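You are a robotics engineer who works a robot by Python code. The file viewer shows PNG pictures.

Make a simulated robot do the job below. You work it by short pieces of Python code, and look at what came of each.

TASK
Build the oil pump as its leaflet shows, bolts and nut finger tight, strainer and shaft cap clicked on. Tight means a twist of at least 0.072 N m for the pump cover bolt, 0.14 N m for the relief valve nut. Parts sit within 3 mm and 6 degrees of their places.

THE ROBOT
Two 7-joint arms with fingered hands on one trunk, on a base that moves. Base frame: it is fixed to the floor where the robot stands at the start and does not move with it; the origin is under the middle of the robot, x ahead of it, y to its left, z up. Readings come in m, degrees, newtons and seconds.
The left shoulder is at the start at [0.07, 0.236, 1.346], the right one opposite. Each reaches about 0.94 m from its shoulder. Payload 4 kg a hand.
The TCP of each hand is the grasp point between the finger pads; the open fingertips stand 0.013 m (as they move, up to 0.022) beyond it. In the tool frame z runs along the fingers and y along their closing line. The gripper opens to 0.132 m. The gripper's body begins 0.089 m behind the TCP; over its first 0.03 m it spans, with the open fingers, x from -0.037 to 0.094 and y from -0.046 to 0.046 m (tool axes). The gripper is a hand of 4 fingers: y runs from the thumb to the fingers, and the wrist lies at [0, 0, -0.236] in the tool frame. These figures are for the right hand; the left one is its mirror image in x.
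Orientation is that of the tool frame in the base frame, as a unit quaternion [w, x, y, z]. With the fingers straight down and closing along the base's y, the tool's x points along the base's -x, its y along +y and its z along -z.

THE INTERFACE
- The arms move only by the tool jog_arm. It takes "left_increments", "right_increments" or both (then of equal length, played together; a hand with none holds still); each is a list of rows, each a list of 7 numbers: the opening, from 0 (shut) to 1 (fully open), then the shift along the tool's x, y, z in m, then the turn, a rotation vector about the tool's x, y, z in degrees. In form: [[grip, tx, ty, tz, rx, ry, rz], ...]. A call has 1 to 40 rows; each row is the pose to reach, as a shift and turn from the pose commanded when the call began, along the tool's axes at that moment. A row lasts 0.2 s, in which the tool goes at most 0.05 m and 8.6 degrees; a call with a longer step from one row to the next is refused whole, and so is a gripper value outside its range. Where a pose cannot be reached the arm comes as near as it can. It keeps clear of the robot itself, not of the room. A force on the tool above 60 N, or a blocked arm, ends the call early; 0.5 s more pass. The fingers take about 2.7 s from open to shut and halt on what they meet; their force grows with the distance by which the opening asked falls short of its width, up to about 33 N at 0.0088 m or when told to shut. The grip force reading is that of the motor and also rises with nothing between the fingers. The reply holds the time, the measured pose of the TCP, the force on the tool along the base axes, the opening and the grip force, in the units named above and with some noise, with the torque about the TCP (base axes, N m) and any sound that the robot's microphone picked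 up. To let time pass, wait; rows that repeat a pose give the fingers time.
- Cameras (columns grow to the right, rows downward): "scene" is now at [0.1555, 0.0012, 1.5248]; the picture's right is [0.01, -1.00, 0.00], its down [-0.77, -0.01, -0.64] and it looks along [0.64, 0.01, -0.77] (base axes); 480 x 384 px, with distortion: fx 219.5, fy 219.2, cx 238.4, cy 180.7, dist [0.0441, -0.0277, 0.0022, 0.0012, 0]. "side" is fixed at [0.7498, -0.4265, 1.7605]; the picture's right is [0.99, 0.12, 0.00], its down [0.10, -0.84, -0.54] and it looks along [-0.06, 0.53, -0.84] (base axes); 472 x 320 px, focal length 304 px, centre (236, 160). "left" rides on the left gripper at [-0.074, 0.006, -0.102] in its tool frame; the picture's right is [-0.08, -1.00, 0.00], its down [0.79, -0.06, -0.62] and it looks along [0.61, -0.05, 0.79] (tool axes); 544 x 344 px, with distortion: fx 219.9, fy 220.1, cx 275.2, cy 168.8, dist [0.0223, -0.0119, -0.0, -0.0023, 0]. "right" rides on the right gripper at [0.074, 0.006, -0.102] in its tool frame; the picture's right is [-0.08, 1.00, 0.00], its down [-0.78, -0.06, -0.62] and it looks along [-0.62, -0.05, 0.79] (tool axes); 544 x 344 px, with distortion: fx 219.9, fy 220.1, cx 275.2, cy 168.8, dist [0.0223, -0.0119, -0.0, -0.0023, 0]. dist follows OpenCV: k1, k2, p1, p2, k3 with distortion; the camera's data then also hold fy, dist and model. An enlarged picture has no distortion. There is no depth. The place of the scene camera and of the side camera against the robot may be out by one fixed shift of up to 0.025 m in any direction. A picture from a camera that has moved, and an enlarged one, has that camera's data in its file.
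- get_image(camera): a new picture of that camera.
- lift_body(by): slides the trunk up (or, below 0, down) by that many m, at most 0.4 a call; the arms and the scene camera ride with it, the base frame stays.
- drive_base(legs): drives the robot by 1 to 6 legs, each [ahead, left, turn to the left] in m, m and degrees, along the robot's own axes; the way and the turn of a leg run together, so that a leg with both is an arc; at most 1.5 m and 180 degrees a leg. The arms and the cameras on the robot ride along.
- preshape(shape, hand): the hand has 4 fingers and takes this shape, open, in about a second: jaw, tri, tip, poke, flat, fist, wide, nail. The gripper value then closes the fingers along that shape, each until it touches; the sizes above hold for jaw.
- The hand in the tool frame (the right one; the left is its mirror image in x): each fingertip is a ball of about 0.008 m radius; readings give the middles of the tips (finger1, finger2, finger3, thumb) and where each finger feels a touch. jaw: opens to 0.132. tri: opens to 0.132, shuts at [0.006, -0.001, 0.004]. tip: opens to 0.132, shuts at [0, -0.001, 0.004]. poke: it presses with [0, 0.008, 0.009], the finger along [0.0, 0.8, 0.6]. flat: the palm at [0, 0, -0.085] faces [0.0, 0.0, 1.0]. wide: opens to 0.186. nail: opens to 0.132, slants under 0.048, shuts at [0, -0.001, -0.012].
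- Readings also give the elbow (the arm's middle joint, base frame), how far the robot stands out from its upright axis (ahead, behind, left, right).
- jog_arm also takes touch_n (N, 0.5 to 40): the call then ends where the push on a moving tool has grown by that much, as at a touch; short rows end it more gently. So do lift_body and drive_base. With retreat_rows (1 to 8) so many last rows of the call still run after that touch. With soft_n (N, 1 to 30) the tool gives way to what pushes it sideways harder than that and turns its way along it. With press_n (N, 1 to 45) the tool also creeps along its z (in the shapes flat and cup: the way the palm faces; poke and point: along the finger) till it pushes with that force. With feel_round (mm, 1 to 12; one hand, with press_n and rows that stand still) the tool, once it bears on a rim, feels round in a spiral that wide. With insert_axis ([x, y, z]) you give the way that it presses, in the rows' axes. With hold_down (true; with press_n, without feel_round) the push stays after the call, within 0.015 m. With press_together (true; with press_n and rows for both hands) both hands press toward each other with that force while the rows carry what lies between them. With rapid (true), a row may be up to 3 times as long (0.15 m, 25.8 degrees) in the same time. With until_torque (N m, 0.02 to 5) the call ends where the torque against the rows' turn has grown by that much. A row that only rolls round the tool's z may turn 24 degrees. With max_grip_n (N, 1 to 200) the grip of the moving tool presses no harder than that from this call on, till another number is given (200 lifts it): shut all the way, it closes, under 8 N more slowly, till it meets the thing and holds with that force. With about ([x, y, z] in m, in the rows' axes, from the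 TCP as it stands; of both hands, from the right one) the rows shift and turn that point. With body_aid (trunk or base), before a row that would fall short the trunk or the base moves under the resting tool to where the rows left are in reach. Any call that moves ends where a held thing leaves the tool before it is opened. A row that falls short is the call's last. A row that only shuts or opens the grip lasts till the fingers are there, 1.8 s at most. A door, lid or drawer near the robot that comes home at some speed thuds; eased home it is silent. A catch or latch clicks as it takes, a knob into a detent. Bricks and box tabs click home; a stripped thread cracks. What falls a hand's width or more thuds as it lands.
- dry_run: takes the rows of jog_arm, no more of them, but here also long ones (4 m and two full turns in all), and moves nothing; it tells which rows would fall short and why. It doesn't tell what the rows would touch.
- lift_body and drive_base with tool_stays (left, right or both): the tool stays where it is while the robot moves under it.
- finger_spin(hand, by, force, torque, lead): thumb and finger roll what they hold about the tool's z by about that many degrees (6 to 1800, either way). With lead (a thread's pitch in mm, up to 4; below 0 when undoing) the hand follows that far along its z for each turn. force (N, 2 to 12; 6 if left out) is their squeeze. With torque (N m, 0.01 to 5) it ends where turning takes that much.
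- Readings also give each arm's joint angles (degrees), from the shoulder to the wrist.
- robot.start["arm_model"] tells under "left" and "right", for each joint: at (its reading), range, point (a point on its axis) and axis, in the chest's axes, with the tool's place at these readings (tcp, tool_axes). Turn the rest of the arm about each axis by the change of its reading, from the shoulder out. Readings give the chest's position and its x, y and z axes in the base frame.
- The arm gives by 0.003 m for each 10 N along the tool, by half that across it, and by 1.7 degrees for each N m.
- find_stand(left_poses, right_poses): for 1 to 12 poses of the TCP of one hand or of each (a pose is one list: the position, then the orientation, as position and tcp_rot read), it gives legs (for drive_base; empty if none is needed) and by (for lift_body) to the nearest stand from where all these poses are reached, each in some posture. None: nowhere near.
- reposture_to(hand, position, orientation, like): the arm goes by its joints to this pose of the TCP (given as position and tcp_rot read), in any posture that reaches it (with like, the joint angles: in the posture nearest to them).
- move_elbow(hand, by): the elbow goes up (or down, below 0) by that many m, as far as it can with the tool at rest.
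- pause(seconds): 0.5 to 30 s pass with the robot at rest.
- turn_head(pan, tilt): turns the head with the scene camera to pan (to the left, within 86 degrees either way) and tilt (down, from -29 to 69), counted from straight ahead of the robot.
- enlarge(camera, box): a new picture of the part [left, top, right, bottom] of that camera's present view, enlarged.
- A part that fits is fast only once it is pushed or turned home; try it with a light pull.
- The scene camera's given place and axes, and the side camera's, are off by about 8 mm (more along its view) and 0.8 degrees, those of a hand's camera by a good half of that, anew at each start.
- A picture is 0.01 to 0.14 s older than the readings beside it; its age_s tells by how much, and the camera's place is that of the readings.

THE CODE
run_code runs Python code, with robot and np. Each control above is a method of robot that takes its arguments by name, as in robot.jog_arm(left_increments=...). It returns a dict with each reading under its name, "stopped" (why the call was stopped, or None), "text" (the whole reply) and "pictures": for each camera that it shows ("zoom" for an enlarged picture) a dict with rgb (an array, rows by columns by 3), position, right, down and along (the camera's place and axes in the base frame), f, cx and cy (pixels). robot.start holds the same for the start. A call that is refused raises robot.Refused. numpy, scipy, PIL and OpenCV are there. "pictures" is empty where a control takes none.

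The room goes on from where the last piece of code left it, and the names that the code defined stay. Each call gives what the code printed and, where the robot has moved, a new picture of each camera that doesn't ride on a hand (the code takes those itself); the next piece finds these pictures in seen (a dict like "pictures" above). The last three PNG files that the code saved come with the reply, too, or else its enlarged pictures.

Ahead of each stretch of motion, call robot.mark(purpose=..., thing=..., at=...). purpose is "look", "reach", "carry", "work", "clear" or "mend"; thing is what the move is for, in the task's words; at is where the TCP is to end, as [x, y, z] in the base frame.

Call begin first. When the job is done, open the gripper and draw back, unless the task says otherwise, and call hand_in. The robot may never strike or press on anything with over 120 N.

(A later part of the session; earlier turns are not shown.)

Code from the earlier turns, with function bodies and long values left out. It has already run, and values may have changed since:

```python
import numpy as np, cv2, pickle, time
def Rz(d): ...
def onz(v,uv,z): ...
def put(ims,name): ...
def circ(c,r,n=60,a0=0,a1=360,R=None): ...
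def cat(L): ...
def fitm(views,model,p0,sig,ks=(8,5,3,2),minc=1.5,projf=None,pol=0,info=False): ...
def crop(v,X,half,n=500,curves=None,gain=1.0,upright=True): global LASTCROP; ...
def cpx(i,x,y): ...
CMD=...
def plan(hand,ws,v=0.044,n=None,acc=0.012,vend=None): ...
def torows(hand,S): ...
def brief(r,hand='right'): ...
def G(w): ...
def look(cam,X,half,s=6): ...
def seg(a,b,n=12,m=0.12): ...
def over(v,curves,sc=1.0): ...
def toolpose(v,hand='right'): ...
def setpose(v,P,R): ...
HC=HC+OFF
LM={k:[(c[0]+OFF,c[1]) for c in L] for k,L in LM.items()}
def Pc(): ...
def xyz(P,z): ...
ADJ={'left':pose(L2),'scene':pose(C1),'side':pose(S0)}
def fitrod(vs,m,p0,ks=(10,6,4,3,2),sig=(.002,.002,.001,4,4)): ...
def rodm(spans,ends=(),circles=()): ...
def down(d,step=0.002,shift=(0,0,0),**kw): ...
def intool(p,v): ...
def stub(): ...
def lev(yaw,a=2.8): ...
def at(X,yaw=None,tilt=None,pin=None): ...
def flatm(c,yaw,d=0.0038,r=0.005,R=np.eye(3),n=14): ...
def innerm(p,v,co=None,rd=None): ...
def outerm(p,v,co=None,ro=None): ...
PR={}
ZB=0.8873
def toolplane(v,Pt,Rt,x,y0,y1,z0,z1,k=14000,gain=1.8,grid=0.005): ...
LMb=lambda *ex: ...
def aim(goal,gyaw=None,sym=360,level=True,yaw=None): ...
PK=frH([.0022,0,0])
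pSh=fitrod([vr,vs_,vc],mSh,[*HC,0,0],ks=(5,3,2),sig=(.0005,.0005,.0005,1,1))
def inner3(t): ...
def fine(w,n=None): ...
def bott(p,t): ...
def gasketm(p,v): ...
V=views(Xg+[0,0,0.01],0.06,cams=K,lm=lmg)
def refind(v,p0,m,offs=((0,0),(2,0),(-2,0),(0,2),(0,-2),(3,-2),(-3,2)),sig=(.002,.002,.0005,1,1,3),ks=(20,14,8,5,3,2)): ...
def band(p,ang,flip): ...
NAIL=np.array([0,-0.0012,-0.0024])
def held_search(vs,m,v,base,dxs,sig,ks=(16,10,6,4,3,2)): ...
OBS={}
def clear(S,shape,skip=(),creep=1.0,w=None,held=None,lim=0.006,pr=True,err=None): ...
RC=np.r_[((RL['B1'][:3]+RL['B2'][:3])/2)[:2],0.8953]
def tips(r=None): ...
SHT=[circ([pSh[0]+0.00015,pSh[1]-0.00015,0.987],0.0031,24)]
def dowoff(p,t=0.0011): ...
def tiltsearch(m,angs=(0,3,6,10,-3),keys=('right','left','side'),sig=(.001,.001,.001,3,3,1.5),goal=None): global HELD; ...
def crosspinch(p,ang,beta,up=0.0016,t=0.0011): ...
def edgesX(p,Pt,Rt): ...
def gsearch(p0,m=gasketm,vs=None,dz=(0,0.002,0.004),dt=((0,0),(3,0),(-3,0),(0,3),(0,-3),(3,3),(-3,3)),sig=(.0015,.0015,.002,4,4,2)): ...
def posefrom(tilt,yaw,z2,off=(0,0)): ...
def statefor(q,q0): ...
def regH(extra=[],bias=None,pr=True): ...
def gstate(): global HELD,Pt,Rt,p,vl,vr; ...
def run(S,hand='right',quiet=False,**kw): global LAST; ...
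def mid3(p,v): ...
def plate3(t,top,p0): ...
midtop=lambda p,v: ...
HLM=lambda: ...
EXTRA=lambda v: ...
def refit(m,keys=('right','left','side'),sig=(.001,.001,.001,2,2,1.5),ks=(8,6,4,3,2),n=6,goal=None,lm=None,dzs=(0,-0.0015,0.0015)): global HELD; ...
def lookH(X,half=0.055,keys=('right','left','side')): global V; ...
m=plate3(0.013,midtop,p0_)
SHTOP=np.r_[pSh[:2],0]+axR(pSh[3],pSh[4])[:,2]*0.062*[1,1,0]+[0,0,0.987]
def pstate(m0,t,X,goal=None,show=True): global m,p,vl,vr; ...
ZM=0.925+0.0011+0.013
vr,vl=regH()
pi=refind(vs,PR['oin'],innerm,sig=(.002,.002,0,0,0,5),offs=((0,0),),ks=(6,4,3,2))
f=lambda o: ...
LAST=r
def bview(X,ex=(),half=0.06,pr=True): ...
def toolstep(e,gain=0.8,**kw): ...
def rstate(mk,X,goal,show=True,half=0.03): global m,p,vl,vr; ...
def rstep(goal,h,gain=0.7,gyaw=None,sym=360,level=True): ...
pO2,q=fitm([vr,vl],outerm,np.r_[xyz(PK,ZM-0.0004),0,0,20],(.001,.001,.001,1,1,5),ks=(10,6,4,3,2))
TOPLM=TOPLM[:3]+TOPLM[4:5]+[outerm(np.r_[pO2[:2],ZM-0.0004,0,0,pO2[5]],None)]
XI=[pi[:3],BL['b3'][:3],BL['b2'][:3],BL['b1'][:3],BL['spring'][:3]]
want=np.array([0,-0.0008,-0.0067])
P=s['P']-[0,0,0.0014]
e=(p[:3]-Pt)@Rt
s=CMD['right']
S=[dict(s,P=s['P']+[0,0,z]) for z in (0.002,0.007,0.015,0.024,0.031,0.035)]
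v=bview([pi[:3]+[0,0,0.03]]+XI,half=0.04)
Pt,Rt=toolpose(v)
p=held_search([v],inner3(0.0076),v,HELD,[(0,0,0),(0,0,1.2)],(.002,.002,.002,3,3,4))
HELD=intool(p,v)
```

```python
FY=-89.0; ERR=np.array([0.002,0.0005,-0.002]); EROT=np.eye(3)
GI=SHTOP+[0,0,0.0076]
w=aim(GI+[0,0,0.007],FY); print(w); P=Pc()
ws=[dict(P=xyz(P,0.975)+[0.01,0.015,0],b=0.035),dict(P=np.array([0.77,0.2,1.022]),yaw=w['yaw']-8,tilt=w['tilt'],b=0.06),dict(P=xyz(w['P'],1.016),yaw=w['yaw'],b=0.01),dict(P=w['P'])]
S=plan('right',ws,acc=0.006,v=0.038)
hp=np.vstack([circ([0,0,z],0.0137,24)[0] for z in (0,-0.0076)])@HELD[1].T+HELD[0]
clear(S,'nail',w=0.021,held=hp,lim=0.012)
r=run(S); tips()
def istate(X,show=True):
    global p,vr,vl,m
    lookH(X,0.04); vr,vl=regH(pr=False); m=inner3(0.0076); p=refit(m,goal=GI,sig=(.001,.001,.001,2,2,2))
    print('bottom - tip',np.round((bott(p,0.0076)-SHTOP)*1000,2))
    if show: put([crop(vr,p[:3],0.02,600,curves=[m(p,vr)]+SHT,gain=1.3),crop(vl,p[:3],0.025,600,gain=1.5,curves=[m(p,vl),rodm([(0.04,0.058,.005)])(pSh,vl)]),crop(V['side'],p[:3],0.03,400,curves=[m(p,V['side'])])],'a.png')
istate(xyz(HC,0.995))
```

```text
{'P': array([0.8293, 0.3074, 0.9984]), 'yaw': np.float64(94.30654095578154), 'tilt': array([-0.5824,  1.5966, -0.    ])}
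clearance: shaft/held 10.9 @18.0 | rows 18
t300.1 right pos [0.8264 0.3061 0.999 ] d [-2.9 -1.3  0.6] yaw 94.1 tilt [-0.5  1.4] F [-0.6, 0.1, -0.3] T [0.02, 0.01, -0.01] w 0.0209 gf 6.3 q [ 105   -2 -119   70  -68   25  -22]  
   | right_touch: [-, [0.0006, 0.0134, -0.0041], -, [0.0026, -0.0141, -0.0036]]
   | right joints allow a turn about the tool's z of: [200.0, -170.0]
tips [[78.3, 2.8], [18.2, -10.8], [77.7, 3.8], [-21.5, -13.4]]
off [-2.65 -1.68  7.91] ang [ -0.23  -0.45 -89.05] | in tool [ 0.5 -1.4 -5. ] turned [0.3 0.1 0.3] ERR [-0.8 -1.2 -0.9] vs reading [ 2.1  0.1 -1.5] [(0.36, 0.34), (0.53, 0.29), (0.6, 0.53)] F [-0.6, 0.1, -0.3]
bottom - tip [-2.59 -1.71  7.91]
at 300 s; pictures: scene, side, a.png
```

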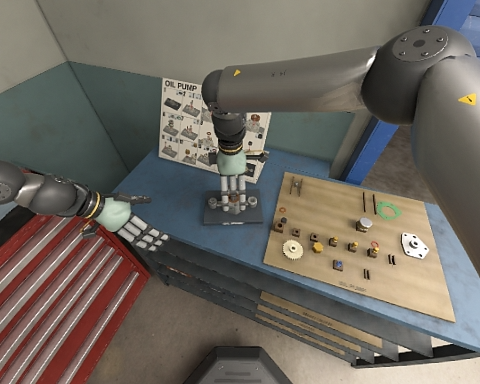

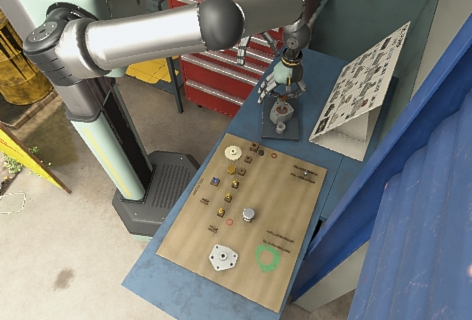

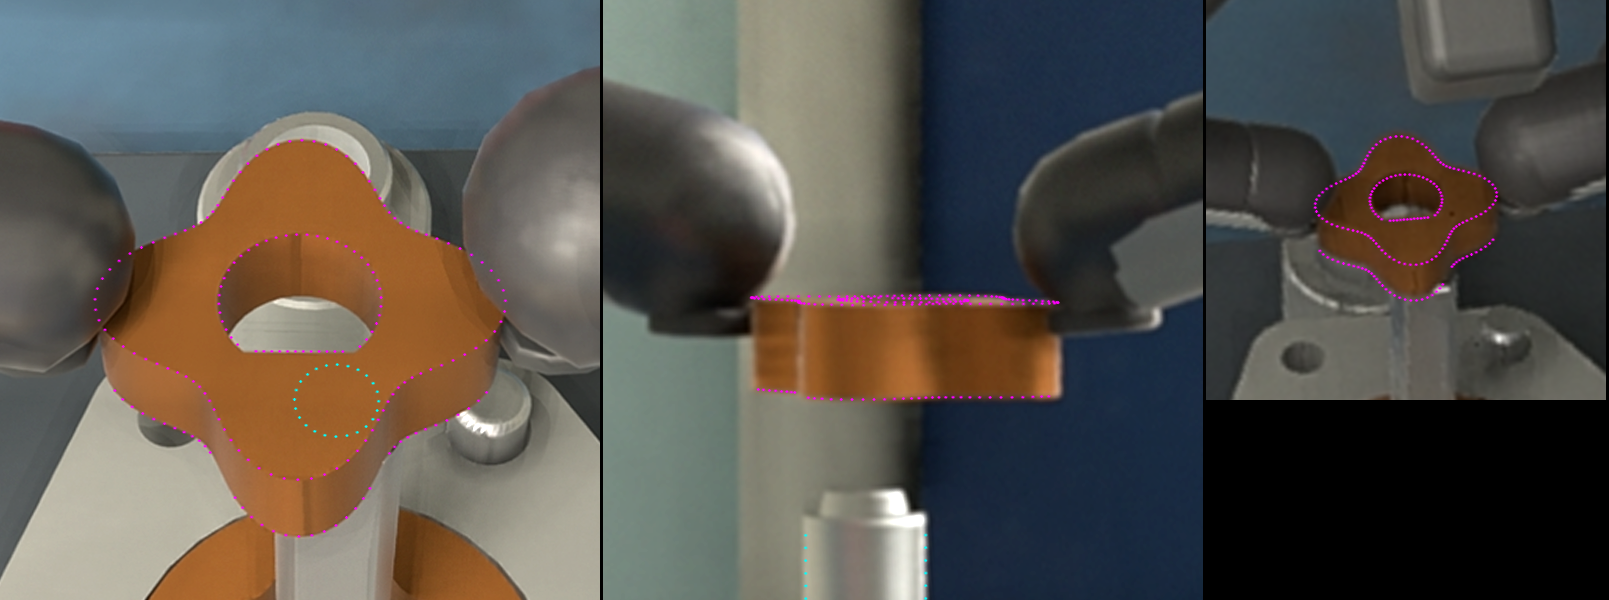

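```python
rstep(GI,0.0015,0.68,level=False)
istate(xyz(HC,0.995))
```

```text
cmd [ 1.8   1.14 -6.41] off [ 0.35 -0.79  1.43] ang [ -0.04  -0.52 -89.13] | in tool [ 0.5 -1.4 -5. ] turned [ 0.1 -0.1  0. ] ERR [ 0.4 -1.4 -1. ] vs reading [ 1.9 -1.  -0.3] [(0.37, 0.33), (0.62, 0.31), (0.71, 0.34)] F [0.7, 0.9, -0.1]
bottom - tip [ 0.42 -0.8   1.43]
at 302 s; pictures: scene, side, a.png
```

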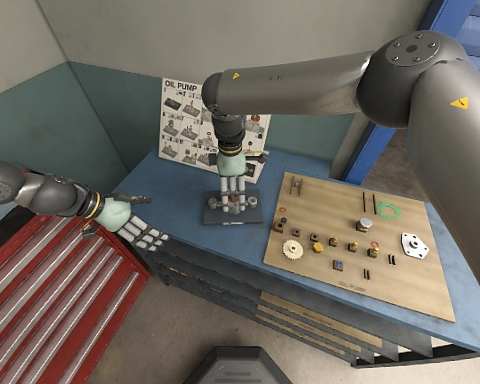

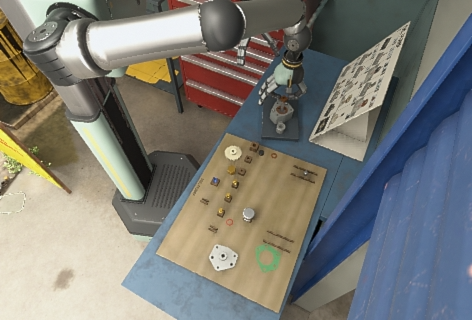

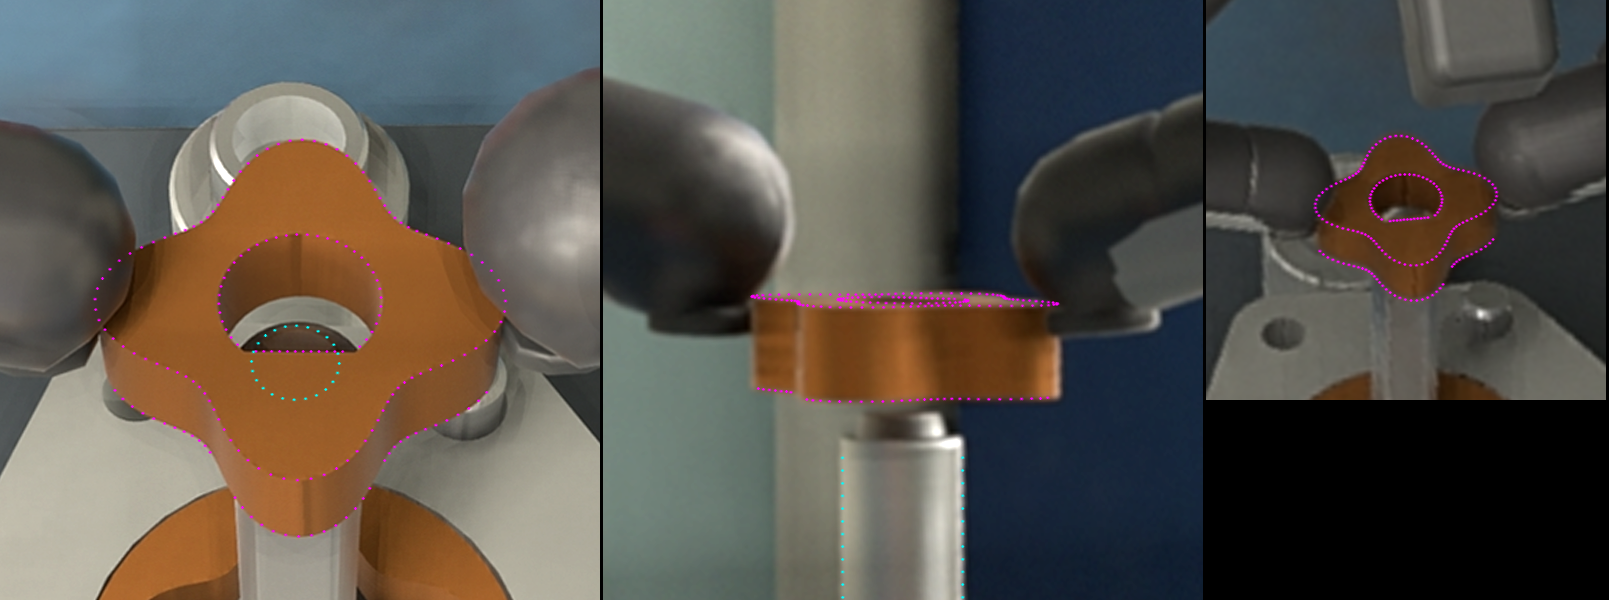

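```python
fine(dict(P=Pc()+[-0.0001,0.0005,-0.0028]))
istate(xyz(HC,0.995))
```

```text
off [-0.82 -0.03 -0.78] ang [  0.03  -0.73 -89.12] | in tool [ 0.4 -1.4 -4.8] turned [ 0.1 -0.   0. ] ERR [-0.6 -1.3 -0.1] vs reading [ 0.5  0.5 -1.1] [(0.37, 0.32), (0.64, 0.35), (0.49, 0.64)] F [-0.4, -1.5, -0.8]
bottom - tip [-0.72 -0.02 -0.77]
at 303 s; pictures: scene, side, a.png
```

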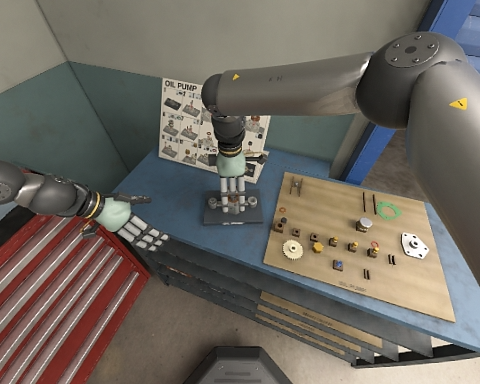

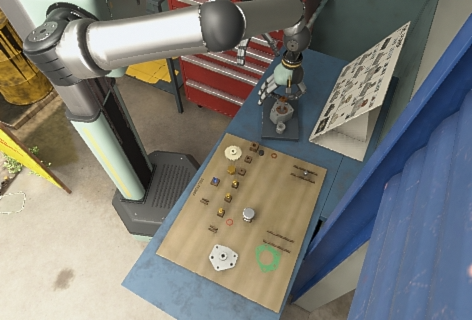

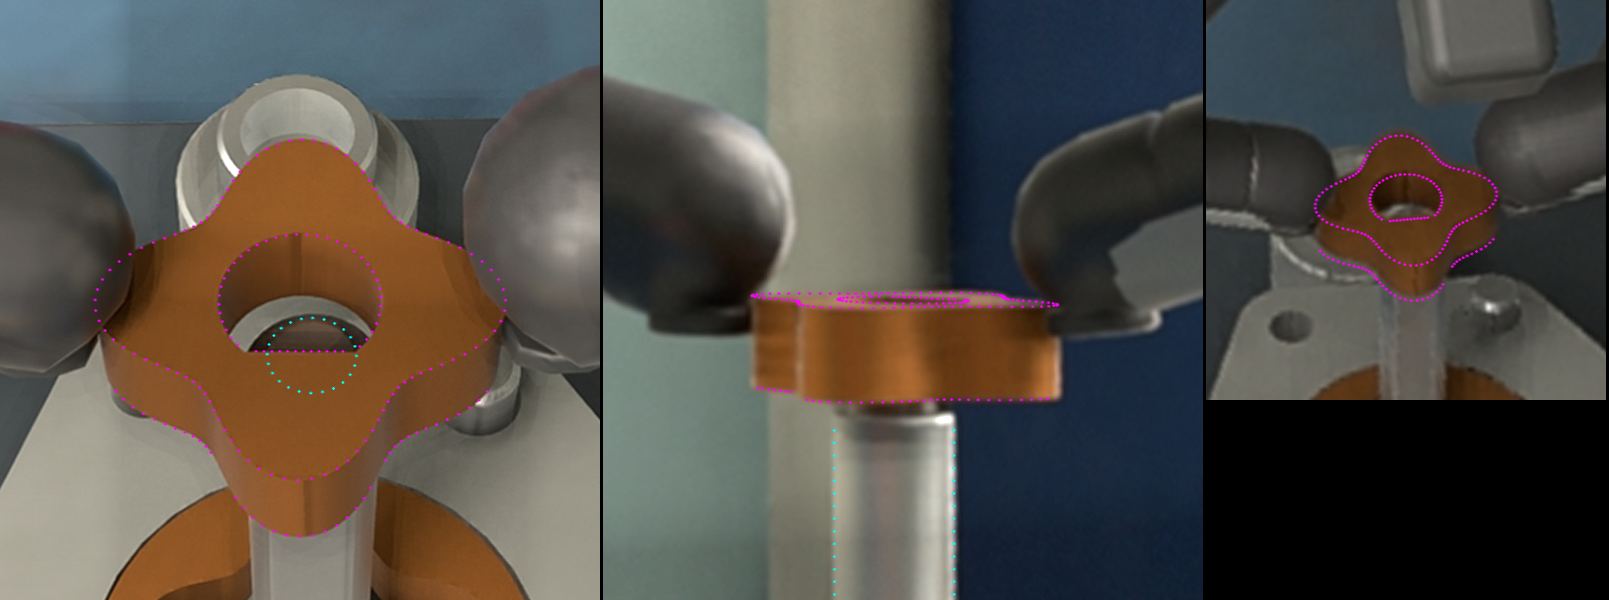

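```python
s=CMD['right']; P=s['P']
S=[dict(s,P=P+np.array(d)*0.001) for d in ((-0.1,0,-0.4),(0.05,0.02,-0.9),(0.1,0.04,-1.6),(0.12,0.05,-2.5),(0.14,0.06,-3.6),(0.16,0.07,-5),(0.18,0.08,-6.5))]
r=run(S,touch_n=2)
istate(xyz(HC,0.99))
```

```text
t304.9 right pos [0.8296 0.309  0.9834] d [0. 0. 0.] yaw 94.3 tilt [-0.5  1.4] F [-0.1, 0.1, -0.2] T [0.06, 0.0, 0.01] w 0.0118 gf 5.6 q [ 103   -3 -120   68  -67   24  -22] STOP: stopped in row 7 (right hand): the held thing left the tool; the commanded pose is now the measured one
   | right joints allow a turn about the tool's z of: [200.0, -170.0]
   | stopped in row 7 (right hand): the held thing left the tool; the commanded pose is now the measured one
off [-0.23  0.32 -7.68] ang [  2.88   1.64 -89.87] | in tool [ 0.4 -1.7 -5.2] turned [-2.1 -2.8  0.6] ERR [ 0.9 -0.9 -1.6] vs reading [ 0.9 -0.9 -1.6] [(0.27, 0.44), (0.32, 0.52), (0.24, 0.67)] F [-0.1, 0.1, -0.2]
bottom - tip [-0.45  0.7  -7.66]
at 305 s; pictures: scene, side, a.png
```

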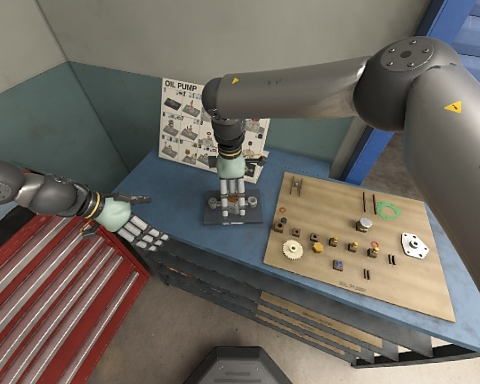

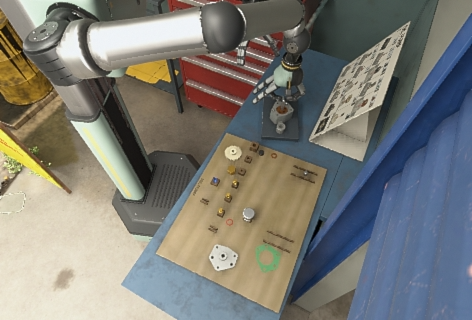

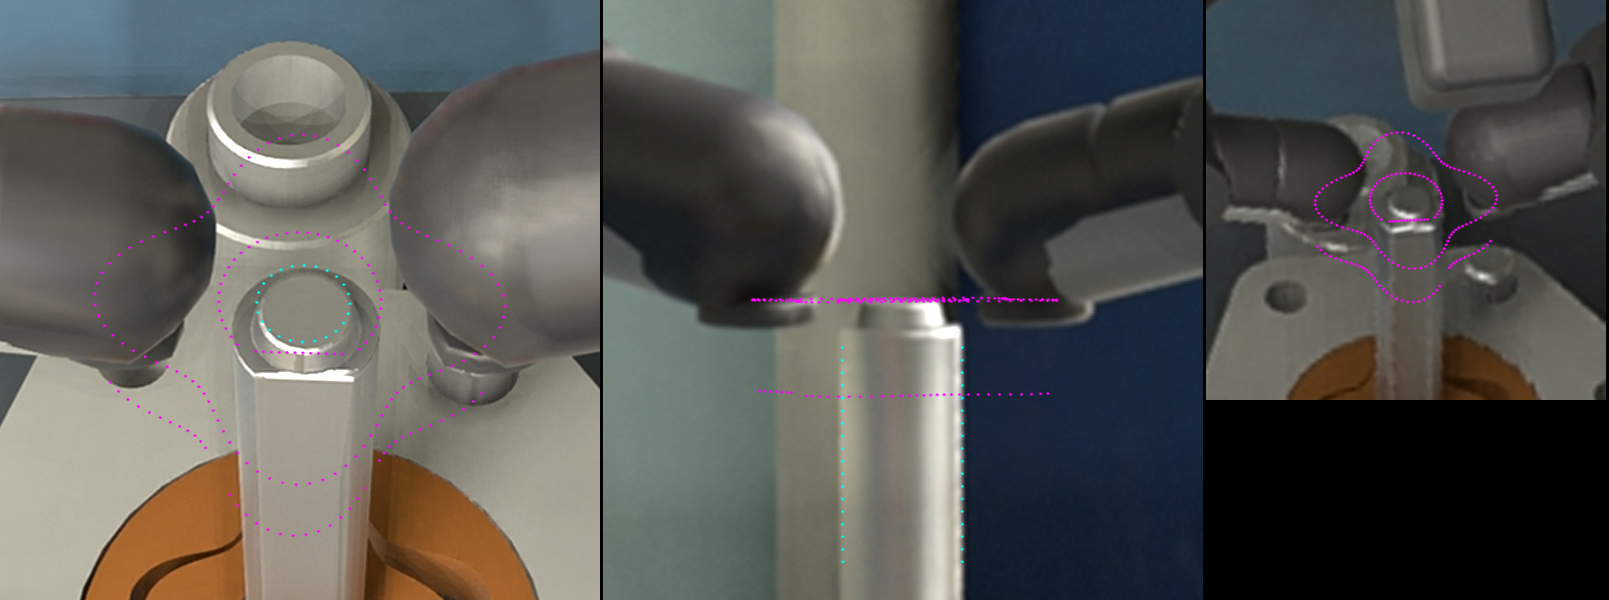

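```python
lookH(xyz(HC,0.95),0.04); vr,vl=regH()
pI2,q=fitm([vr,vl],innerm,np.r_[xyz(HC,ZM-0.0004),0,0,-89],(.001,.001,.002,2,2,5),ks=(10,6,4,3,2)); print('inner',(pI2[:3]-xyz(HC,ZM))*1000,pI2[3:],q)
pO3,q=fitm([vr,vl],outerm,pO2,(.001,.001,.001,1,1,5),ks=(10,6,4,3,2)); print('outer',(pO3[:3]-xyz(PK,ZM))*1000,pO3[3:],q)
put([crop(vr,xyz(HC,ZM),0.03,700,gain=1.3),crop(vl,xyz(HC,ZM),0.04,700,gain=1.6)],'a.png')
```

```text
reg [(0.35, 0.36)] ERR [ 1.  -0.8 -1.7] vs reading [ 1.  -0.8 -1.7]
inner [-0.073   0.2903 -0.8407] [  0.2444   0.2939 -94.0378] [(0.62, 0.24), (0.41, 0.31)]
outer [ 0.8051  0.4029 -0.6831] [ 0.6669  0.1882 20.1024] [(0.61, 0.31), (0.48, 0.33)]
at 305 s; pictures: a.png
```

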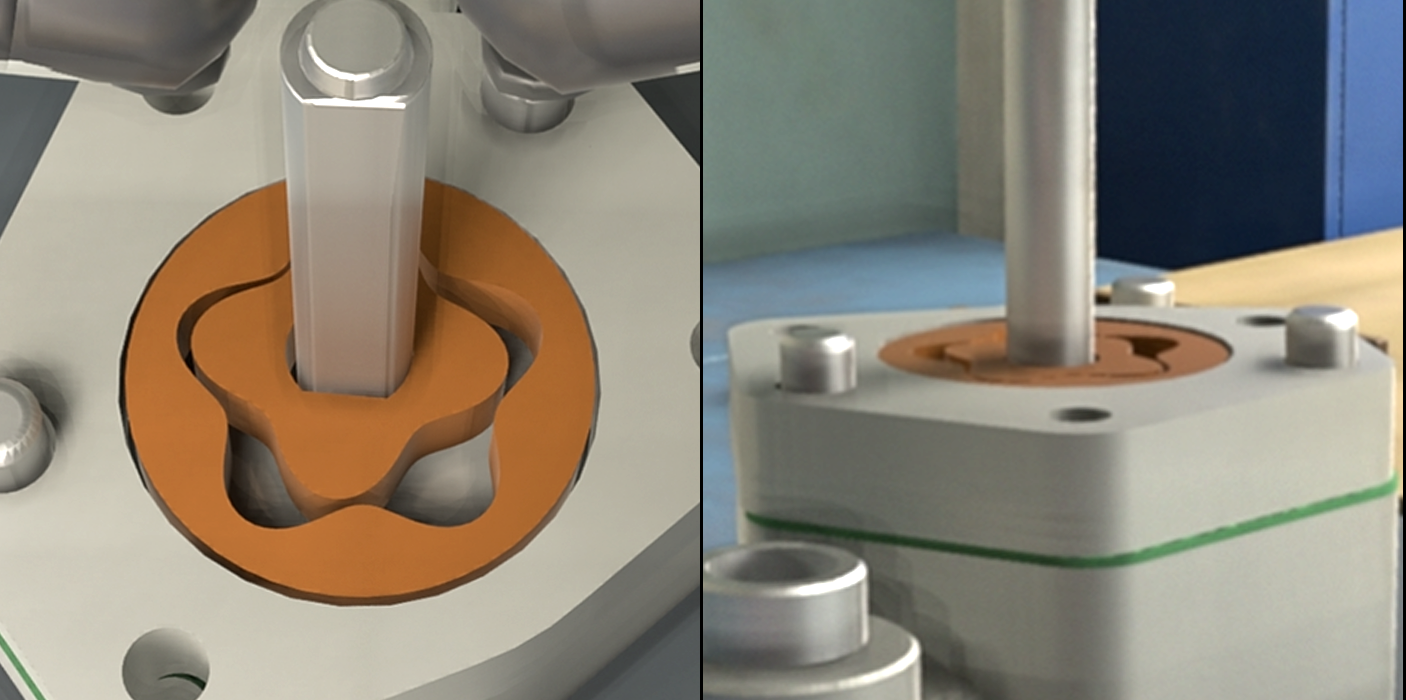

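```python
def flatyaw(v,y0=-89):
    pf,q=fitm([v],lambda p,v:cat([flatm(p[:3],p[3],n=20),flatm(p[:3]-[0,0,0.0005],p[3],n=2),circ(p[:3],0.005,30,p[3]+50,p[3]+310),circ(p[:3]+[0,0,0.0024],0.0031,24),seg(p[:3]+Rz(p[3])@[.0038,.00325,-.002],p[:3]+Rz(p[3])@[.0038,.00325,-.02],12),seg(p[:3]+Rz(p[3])@[.0038,-.00325,-.002],p[:3]+Rz(p[3])@[.0038,-.00325,-.02],12)]),np.r_[SHTOP[:2],0.9846,y0],(.001,.001,.0005,10),ks=(12,8,5,3,2)); print('flat',pf,q); return pf
pf=flatyaw(vr)
TOPLM=TOPLM[:4]; LM['house']=TOPLM
Pt,Rt=toolpose(vr); print((SHTOP-Pt)@Rt*1000)
Pg=at(xyz(SHTOP,0.978),CMD['right']['yaw'],[0,0,0],np.array([0,-0.0003,-0.012])); print((Pg-Pc())*1000)
robot.mark(purpose='work',thing='orange inner rotor',at=[float(x) for x in Pg])
s=CMD['right']; S=[dict(s,g=G(0.02))]+[dict(s,g=G(0.02),P=s['P']+(Pg-s['P'])*f_,tilt=s['tilt']*(1-f_)) for f_ in (0.15,0.5,0.85,1)]
S+=[dict(S[-1],g=G(0.004))]*2
r=run(S,max_grip_n=5); tips()
s=CMD['right']; r=run([dict(s,yaw=s['yaw']+a) for a in (2,4.5,6,6)])
lookH(xyz(HC,0.96),0.04); vr,vl=regH(); pf=flatyaw(vr,-84)
pI2,q=fitm([vr,vl],innerm,pI2+[0,0,0,0,0,4],(.001,.001,.002,2,2,5),ks=(10,6,4,3,2)); print('inner',(pI2[:3]-xyz(HC,ZM))*1000,pI2[3:],q)
pO3,q=fitm([vr,vl],outerm,pO3,(.001,.001,.001,1,1,5),ks=(10,6,4,3,2)); print('outer',(pO3[:3]-xyz(PK,ZM))*1000,pO3[3:],q)
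put([crop(vr,xyz(HC,ZM),0.03,700,gain=1.3,curves=[innerm(pI2,vr)]),crop(vr,SHTOP,0.012,500,gain=1.2,curves=[flatm(pf[:3],pf[3])])],'a.png')
```

```text
flat [  0.8329   0.3073   0.9844 -93.0049] [(0.49, 0.33)]
[ 0.8537 -1.8612 -5.3485]
[  1.7588  -0.6879 -15.697 ]
t308.1 right pos [0.8308 0.308  0.9678] d [-0.6 -0.3  0.1] yaw 94.3 tilt [-0.2  0.1] F [-0.5, -0.8, 1.5] T [-0.02, -0.03, 0.0] w 0.0054 gf 4.9 q [ 102   -2 -120   69  -65   21  -22]  
   | left_mean force: [0.29, 0.03, 0.08]
   | right_mean force: [-0.06, 0.12, 0.53]
   | right_touch: [-, [-0.0002, 0.003, -0.0052], -, [-0.0015, -0.0068, -0.0061]]
   | right joints allow a turn about the tool's z of: [200.0, -170.0]
tips [[88.6, -1.9], [9.5, -11.8], [91.2, -2.3], [-12.8, -12.6]]
t309.2 right pos [0.8309 0.3086 0.967 ] d [-0.5  0.3 -0.7] yaw 100.4 tilt [ 0.2 -0.1] F [-0.1, 0.5, 1.3] T [-0.01, -0.02, -0.02] w 0.0052 gf 4.6 q [ 102   -2 -121   70  -64   22  -27]  
   | right_touch: [-, [0.0001, 0.0033, -0.005], -, [-0.0013, -0.0068, -0.0048]]
   | right joints allow a turn about the tool's z of: [210.0, -160.0]
reg [(0.28, 0.53)] ERR [ 1.7 -0.4 -2.3] vs reading [ 2.2 -0.7 -1.6]
flat [  0.8331   0.3084   0.9848 -84.1749] [(0.2, 0.29)]
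inner [ 1.32    0.3958 -0.6225] [ -0.2156   0.0539 -90.0489] [(0.64, 0.23), (0.38, 0.35)]
outer [ 0.9834  0.649  -0.2163] [-0.1948 -0.2219 19.8185] [(0.59, 0.26), (0.34, 0.42)]
at 309 s; pictures: scene, side, a.png
```

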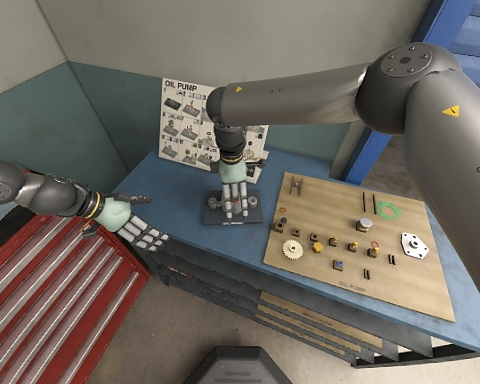

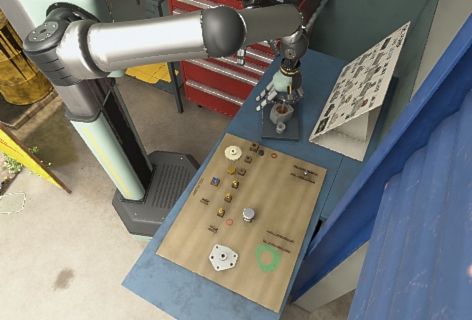

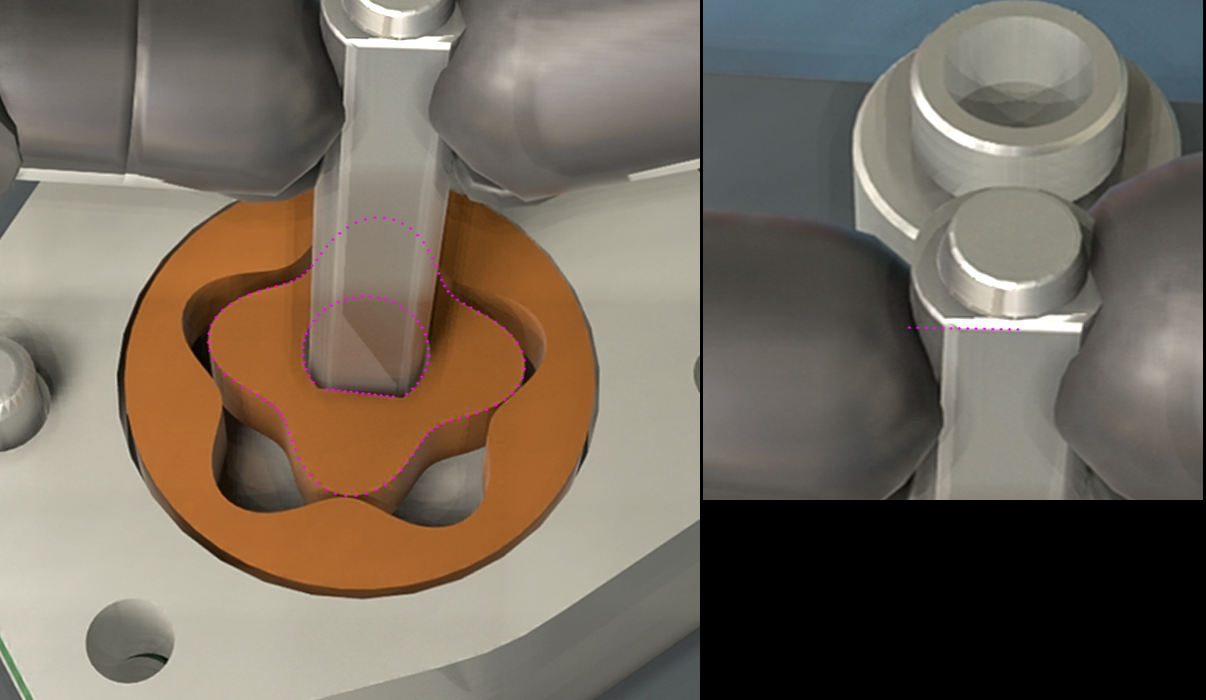

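```python
def flatyaw(v,y0=-89,c=None):
    c=np.r_[SHTOP[:2],0.9846] if c is None else c
    pf,q=fitm([v],lambda p,v:cat([flatm(p[:3],p[3],d=0.0036,r=0.0047,n=24),circ(p[:3],0.005,20,p[3]+100,p[3]+260),circ(p[:3]+[0,0,0.0024],0.0031,24)]),np.r_[c,y0],(.001,.001,.0005,10),ks=(12,8,5,3,2)); print('flat',pf,q); return pf
a=onz(*cpx(-1,315,240),0.987); print(a)
pf=flatyaw(vr,-85,xyz(a,0.9846))
e1=onz(*cpx(-1,243,330),0.9843); e2=onz(*cpx(-1,378,333),0.9843); d=e2-e1; print('edge direction',np.degrees(np.arctan2(d[1],d[0]))-90,np.linalg.norm(d))
put([crop(vr,xyz(a,0.985),0.008,600,gain=1.0,curves=[flatm(pf[:3],pf[3],d=0.0036,r=0.0047)])],'a.png')
```

```text
[0.8357 0.3085 0.987 ]
flat [  0.8354   0.3091   0.9846 -75.3475] [(0.54, 0.35)]
edge direction -84.54587943256197 0.006494498074095108
at 309 s; pictures: a.png
```

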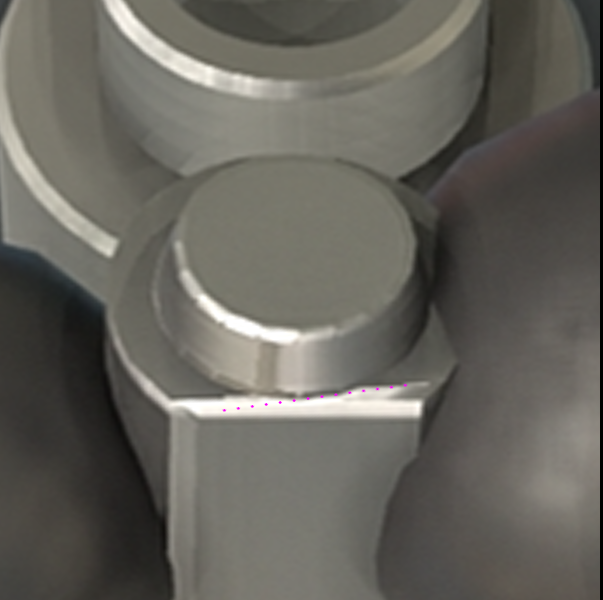

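```python
s=CMD['right']; d=np.array([-0.0012,-0.0005,0])
r=run([dict(s,yaw=s['yaw']+a,P=s['P']+d*f_) for a,f_ in ((-1.5,0.3),(-3.5,0.8),(-4.6,1),(-4.6,1))],quiet=True)
robot.mark(purpose='clear',thing='orange inner rotor',at=[0.83,0.307,1.01])
s=CMD['right']; P=s['P']
r=run([dict(s,g=G(0.022))]+[dict(s,g=G(0.026),P=P+[0,0,z]) for z in (0.004,0.014,0.026,0.034,0.037)])
lookH(xyz(HC,0.96),0.04); vr,vl=regH()
pI2,q=fitm([vr,vl],innerm,pI2,(.001,.001,.002,2,2,5),ks=(10,6,4,3,2)); print('inner',(pI2[:3]-xyz(HC,ZM))*1000,pI2[3:],q)
pO3,q=fitm([vr,vl],outerm,pO3,(.001,.001,.001,1,1,5),ks=(10,6,4,3,2)); print('outer',(pO3[:3]-xyz(PK,ZM))*1000,pO3[3:],q)
ps=fitrod([vr,vl],rodm([(0.022,0.057,.005)]),pSh)
put([crop(vr,xyz(HC,ZM),0.03,700,gain=1.3,curves=[innerm(pI2,vr)]),crop(vr,SHTOP,0.008,600,gain=1.0)],'a.png')
```

```text
t313.1 right pos [0.8295 0.3073 1.0039] d [-0.7 -0.5 -0.8] yaw 95.8 tilt [-0.1  0.1] F [0.2, 0.7, 0.3] T [0.0, -0.01, 0.0] w 0.0248 gf 0.1 q [ 105   -1 -118   72  -68   23  -23]  
   | right joints allow a turn about the tool's z of: [200.0, -170.0]
reg [(0.42, 0.33)] ERR [ 0.4 -1.  -2.3] vs reading [ 1.  -0.5 -1.5]
inner [-0.0219  0.2718 -1.2371] [  0.4616   0.4232 -89.7273] [(0.67, 0.31), (0.42, 0.35)]
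outer [ 0.0838  0.5921 -0.7526] [-0.0734  0.168  19.8348] [(0.6, 0.2), (0.51, 0.36)]
rod [0.8321 0.3077 0.9249] tilt [-0.3   0.04] [(0.73, 0.46), (0.76, 0.24)] sd [0.1  0.41 0.67] [0.61 0.15]
at 313 s; pictures: scene, side, a.png
```

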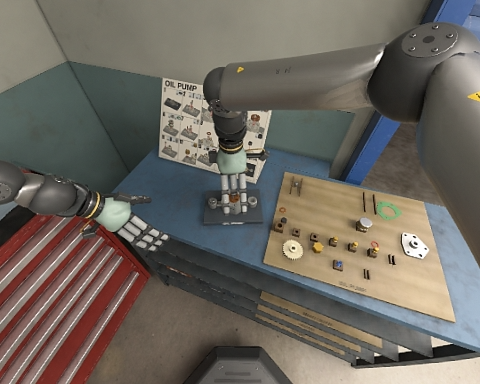

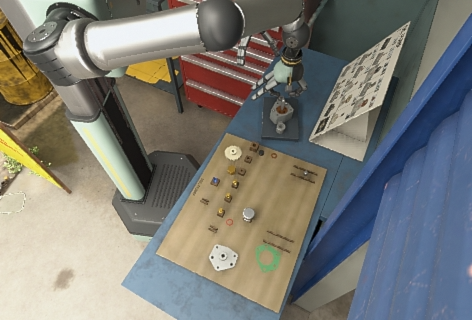

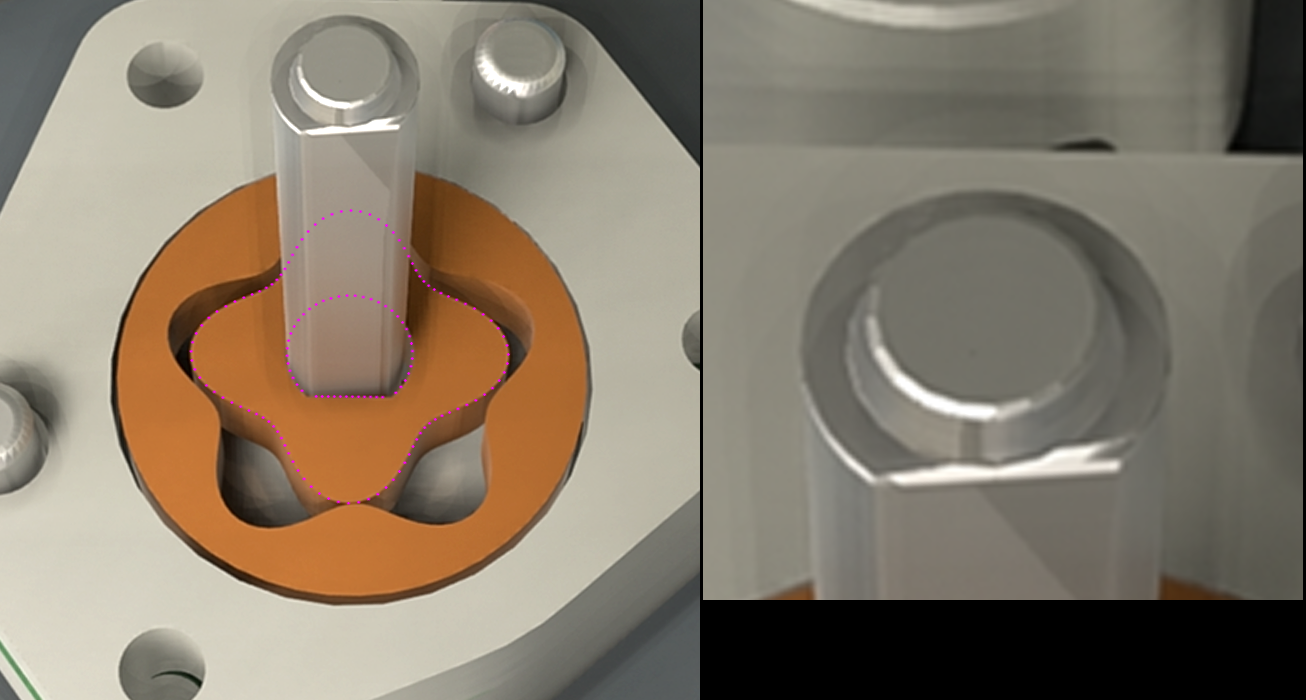

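```python
e1=onz(*cpx(-1,187,488),0.9842); e2=onz(*cpx(-1,417,472),0.9842); d=e2-e1; print('shaft flat',np.degrees(np.arctan2(d[1],d[0]))-90)
vs=look('side',[PR['gB'][:3],RC,PR['cover'][:3]],0.07); setpose(vs,*ADJ['side'])
pb=refind(vs,PR['gB'],gasketm,sig=(.002,.002,0,0,0,3),offs=((0,0),),ks=(6,4,3,2)); PR['gB']=pb; LM['gB']=[gasketm(pb,None)]
OBS.pop('gB',None); ERR=np.zeros(3)
g1=lambda o:min([(round(float(d)*1000,1),k) for k,(d,i) in o.items()] or [(20,'')])
for flip in (False,True):
  for ang in list(range(104,132,6))+list(range(162,200,6))+list(range(228,268,6))+[300,306]:
    yaw,tilt,X,wd=band(pb,ang,flip)
    if not -150<yaw<180 or wd<0.0105: continue
    s=dict(P=at(xyz(X,ZB),yaw,[0,0,0],NAIL),yaw=yaw,tilt=np.zeros(3),g=G(wd+0.008))
    c=g1(clear([s],'nail',pr=False,lim=0.02))
    if c[0]<4: continue
    out=[]
    for name,gys in (('flat303',range(105,162,8)),('cross',range(200,258,8)),('flat123',range(282,342,8))):
        best=None
        for gy in gys:
            q=np.r_[RC[:2],0.8964,0,0,gy]; y2,_,X2,_=band(q,ang,flip)
            s2=dict(P=at(xyz(X2,0.8955),y2,[0,0,0],NAIL),yaw=y2,tilt=lev(y2,3),g=G(wd+0.008)); c2=g1(clear([s2],'nail',skip=('railB1','railB2'),pr=False,lim=0.02))
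            if c2[0]>8 and (best is None or abs(gy-pb[5])<abs(best[0]-pb[5])): best=(gy,round(y2),c2[0])
        out.append((name,best))
    print(flip,ang,'yaw %.0f band %.1f'%(yaw,wd*1000),c,out)
```

```text
shaft flat -84.85906932213881
found [  0.819   -0.2033   0.8884   0.       0.     171.3882] [(0.81, 0.13)]
True 162 yaw 63 band 17.5 (6.6, ('cover', 'idle')) [('flat303', (137, 29, 11.2)), ('cross', (216, 108, 8.7)), ('flat123', (282, 174, 10.5))]
at 313 s; pictures: 4178_zoom.png, 4179_zoom.png, 4180_zoom.png
```

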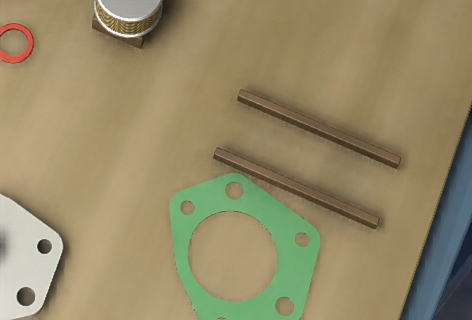

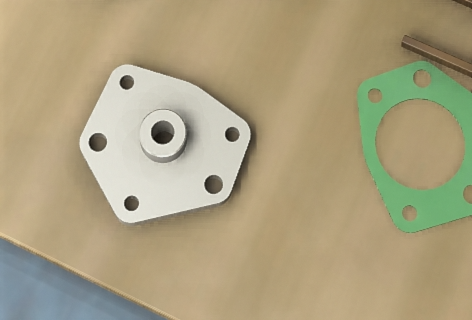

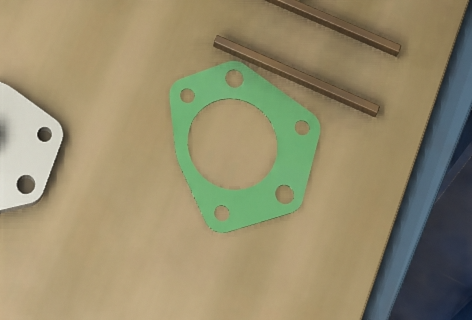

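```python
for flip in (True,False):
  for ang in range(70,345,3):
    yaw,tilt,X,wd=band(pb,ang,flip)
    if wd<0.0105: continue
    s=dict(P=at(xyz(X,ZB),yaw,[0,0,0],NAIL),yaw=yaw,tilt=np.zeros(3),g=G(wd+0.008))
    c=g1(clear([s],'nail',pr=False,lim=0.02))
    if c[0]>3: print(flip,ang,'yaw %.0f band %.1f'%(yaw,wd*1000),c)
stub()
```

```text
True 160 yaw 61 band 18.0 (5.2, ('railB2', 'idle'))
True 163 yaw 64 band 17.4 (5.4, ('cover', 'idle'))
True 193 yaw 94 band 17.8 (3.5, ('cover', 'idle'))
True 313 yaw -146 band 15.4 (5.5, ('railB2', 'thumb'))
True 316 yaw -143 band 15.7 (8.0, ('railB2', 'thumb'))
True 319 yaw -140 band 16.1 (10.6, ('railB2', 'thumb'))
True 322 yaw -137 band 16.7 (13.2, ('railB2', 'thumb'))
True 325 yaw -134 band 17.2 (15.8, ('railB2', 'thumb'))
True 328 yaw -131 band 17.3 (18.3, ('railB2', 'thumb'))
True 331 yaw -128 band 17.2 (20, '')
True 334 yaw -125 band 16.6 (20, '')
True 337 yaw -122 band 15.7 (17.6, ('railB2', 'idle'))
True 340 yaw -119 band 14.1 (15.1, ('railB2', 'idle'))
True 343 yaw -116 band 12.6 (12.7, ('railB2', 'idle'))
False 73 yaw 154 band 11.4 (14.5, ('railB2', 'thumb'))
False 76 yaw 157 band 12.6 (14.4, ('railB2', 'thumb'))
False 79 yaw 160 band 14.1 (13.9, ('wall', 'palm'))
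False 82 yaw 163 band 15.7 (12.1, ('wall', 'palm'))
False 85 yaw 166 band 17.4 (10.5, ('wall', 'palm'))
False 88 yaw 169 band 18.5 (9.1, ('wall', 'palm'))
False 91 yaw 172 band 19.1 (7.8, ('wall', 'palm'))
False 94 yaw 175 band 19.3 (6.9, ('wall', 'palm'))
False 97 yaw 178 band 19.1 (6.2, ('wall', 'palm'))
False 100 yaw -179 band 18.5 (5.8, ('wall', 'palm'))
False 103 yaw -176 band 17.7 (5.6, ('wall', 'palm'))
False 106 yaw -173 band 17.0 (5.8, ('wall', 'palm'))
False 109 yaw -170 band 16.6 (6.3, ('wall', 'palm'))
False 112 yaw -167 band 16.2 (6.7, ('wall', 'palm'))
at 313 s; pictures: a.png
```

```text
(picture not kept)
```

```python
yaw,tilt,X,wd=band(pb,161.5,True); print(yaw,X,wd)
ERR=np.array([-0.0005,0.0,-0.0012]); EROT=np.eye(3)
Pg=at(xyz(X,ZB),yaw,[0,0,0],NAIL); P=Pc()
ws=[dict(P=P+[0,-0.05,0.012],b=0.03),dict(P=np.array([0.84,-0.05,0.99]),yaw=72,tilt=[0,0,0],g=G(0.027),b=0.08),dict(P=xyz(Pg,0.945),yaw=yaw,b=0.025),dict(P=Pg+[0,0,0.012])]
S=plan('right',ws,acc=0.008); clear(S,'nail',creep=0,lim=0.012)
print(robot.dry_run(right_increments=torows('right',S))['text'].split('\n')[0])
robot.mark(purpose='reach',thing='gasket',at=[float(x) for x in Pg])
r=run(S); tips()
XB=[pb[:3],RC,PR['cover'][:3]]
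v=bview(XB,half=0.05); Pt,Rt=toolpose(v)
p=refind(v,pb,gasketm,sig=(.002,.002,.002,0,0,3),offs=((0,0),)); yaw,tilt,X,wd=band(p,161.5,True); print('band top in tool',(X-Pt)@Rt*1000)
put([over(v,[gasketm(p,v)]+LMb('gB'),0.5)],'a.png')
```

```text
62.88819758044567 [ 0.8436 -0.2167  0.8884] 0.017666191146822326
clearance: wall/thumb 7.2 @18.0 | rows 19
every row is in reach
t317.9 right pos [ 0.8439 -0.215   0.8977] d [ 0.8  1.1 -0.4] yaw 63.0 tilt [0.  0.2] F [0.5, 0.4, 0.0] T [-0.01, 0.02, 0.0] w 0.0248 gf 0.0 q [  93   46 -125   56  -63   20  -49]  
   | right joints allow a turn about the tool's z of: [240.0, -130.0]
tips [[101.3, -12.5], [20.2, -10.9], [102.5, -11.8], [-21.8, -13.6]]
reg [(0.52, 0.34)] ERR [ 0.4  0.1 -1.6] vs reading [-0.4 -1.  -1.2]
found [  0.819   -0.2034   0.8885   0.       0.     171.4788] [(0.62, 0.16)]
band top in tool [ 0.5315 -0.4765  8.0622]
at 318 s; pictures: scene, side, a.png
```

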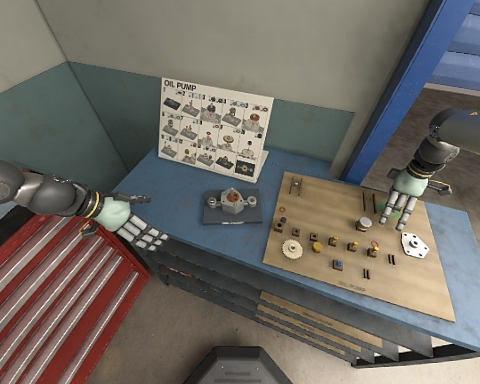

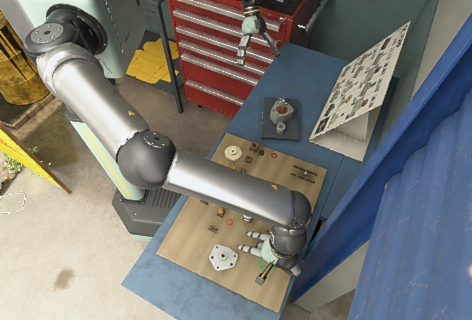

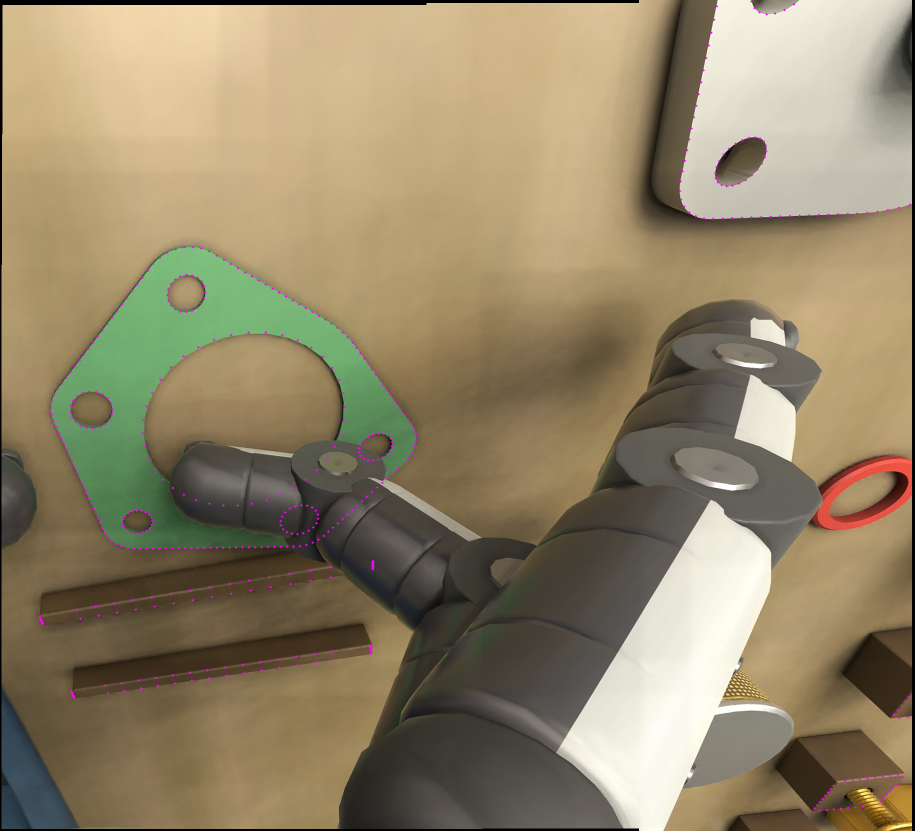

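```python
PR['gB']=p.copy()
toolstep((X-Pt)@Rt-np.array([0,-0.0012,-0.0016]),0.5)
r=down(0.003,step=0.001,touch_n=1.5)
v=bview(XB,half=0.05); Pt,Rt=toolpose(v)
p=refind(v,PR['gB'],gasketm,sig=(.002,.002,.002,0,0,3),offs=((0,0),)); yaw,tilt,X,wd=band(p,161.5,True); e=(X-Pt)@Rt; print('band top in tool',e*1000)
if e[2]<-0.0031 and abs(e[0])<0.002 and abs(e[1]+0.001)<0.003:
    r=run([dict(CMD['right'],g=0.)],max_grip_n=5,press_n=3); tips()
    v=bview(XB,ex=('gB',),half=0.05); Pt,Rt=toolpose(v)
    p=refind(v,p,gasketm,sig=(.002,.002,.001,2,2,5)); HELD=intool(p,v); print(HELD[0]*1000)
put([toolplane(v,Pt,Rt,0,-0.03,0.03,-0.03,0.012),over(v,[gasketm(p,v)],0.35)],'a.png')
```

```text
t320.1 right pos [ 0.8436 -0.2149  0.8851] d [ 1.   1.3 -0.3] yaw 62.9 tilt [0.1 0.1] F [-0.6, 0.5, 1.1] T [-0.01, 0.02, 0.03] w 0.0248 gf 0.1 q [  92   46 -125   55  -62   20  -49]  
   | right joints allow a turn about the tool's z of: [240.0, -130.0]
reg [(0.49, 0.38)] ERR [ 0.3  0.7 -0.7] vs reading [-0.7 -0.6 -0.3]
found [  0.819   -0.2034   0.8885   0.       0.     171.4919] [(0.6, 0.32)]
band top in tool [ 0.7093 -1.1675 -3.7492]
t322.8 right pos [ 0.8418 -0.2135  0.8865] d [0. 0. 0.] yaw 62.9 tilt [0.6 1. ] F [-0.3, 0.4, 4.3] T [0.22, 0.36, 0.03] w 0.0 gf 5.4 q [  92   45 -125   54  -63   21  -50] STOP: stopped in row 1 (right hand): the held thing left the tool; the commanded pose is now the measured one
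   | right_touch: [[0.0231, 0.0952, 0.0009], -, [-0.0231, 0.0944, 0.0014], -]
   | right joints allow a turn about the tool's z of: [240.0, -130.0]
   | stopped in row 1 (right hand): the held thing left the tool; the commanded pose is now the measured one
tips [[95.1, -5.9], [7.0, -12.1], [95.1, -5.9], [-6.9, -13.0]]
reg [(0.5, 0.28)] ERR [-1.4 -0.7 -0.8] vs reading [-1.4 -0.7 -0.8]
found [  0.8244  -0.2045   0.8885  -0.0177   0.002  169.911 ] [(0.55, 0.17)]
[-1.3478 18.687  -2.4524]
at 323 s; pictures: scene, side, a.png
```

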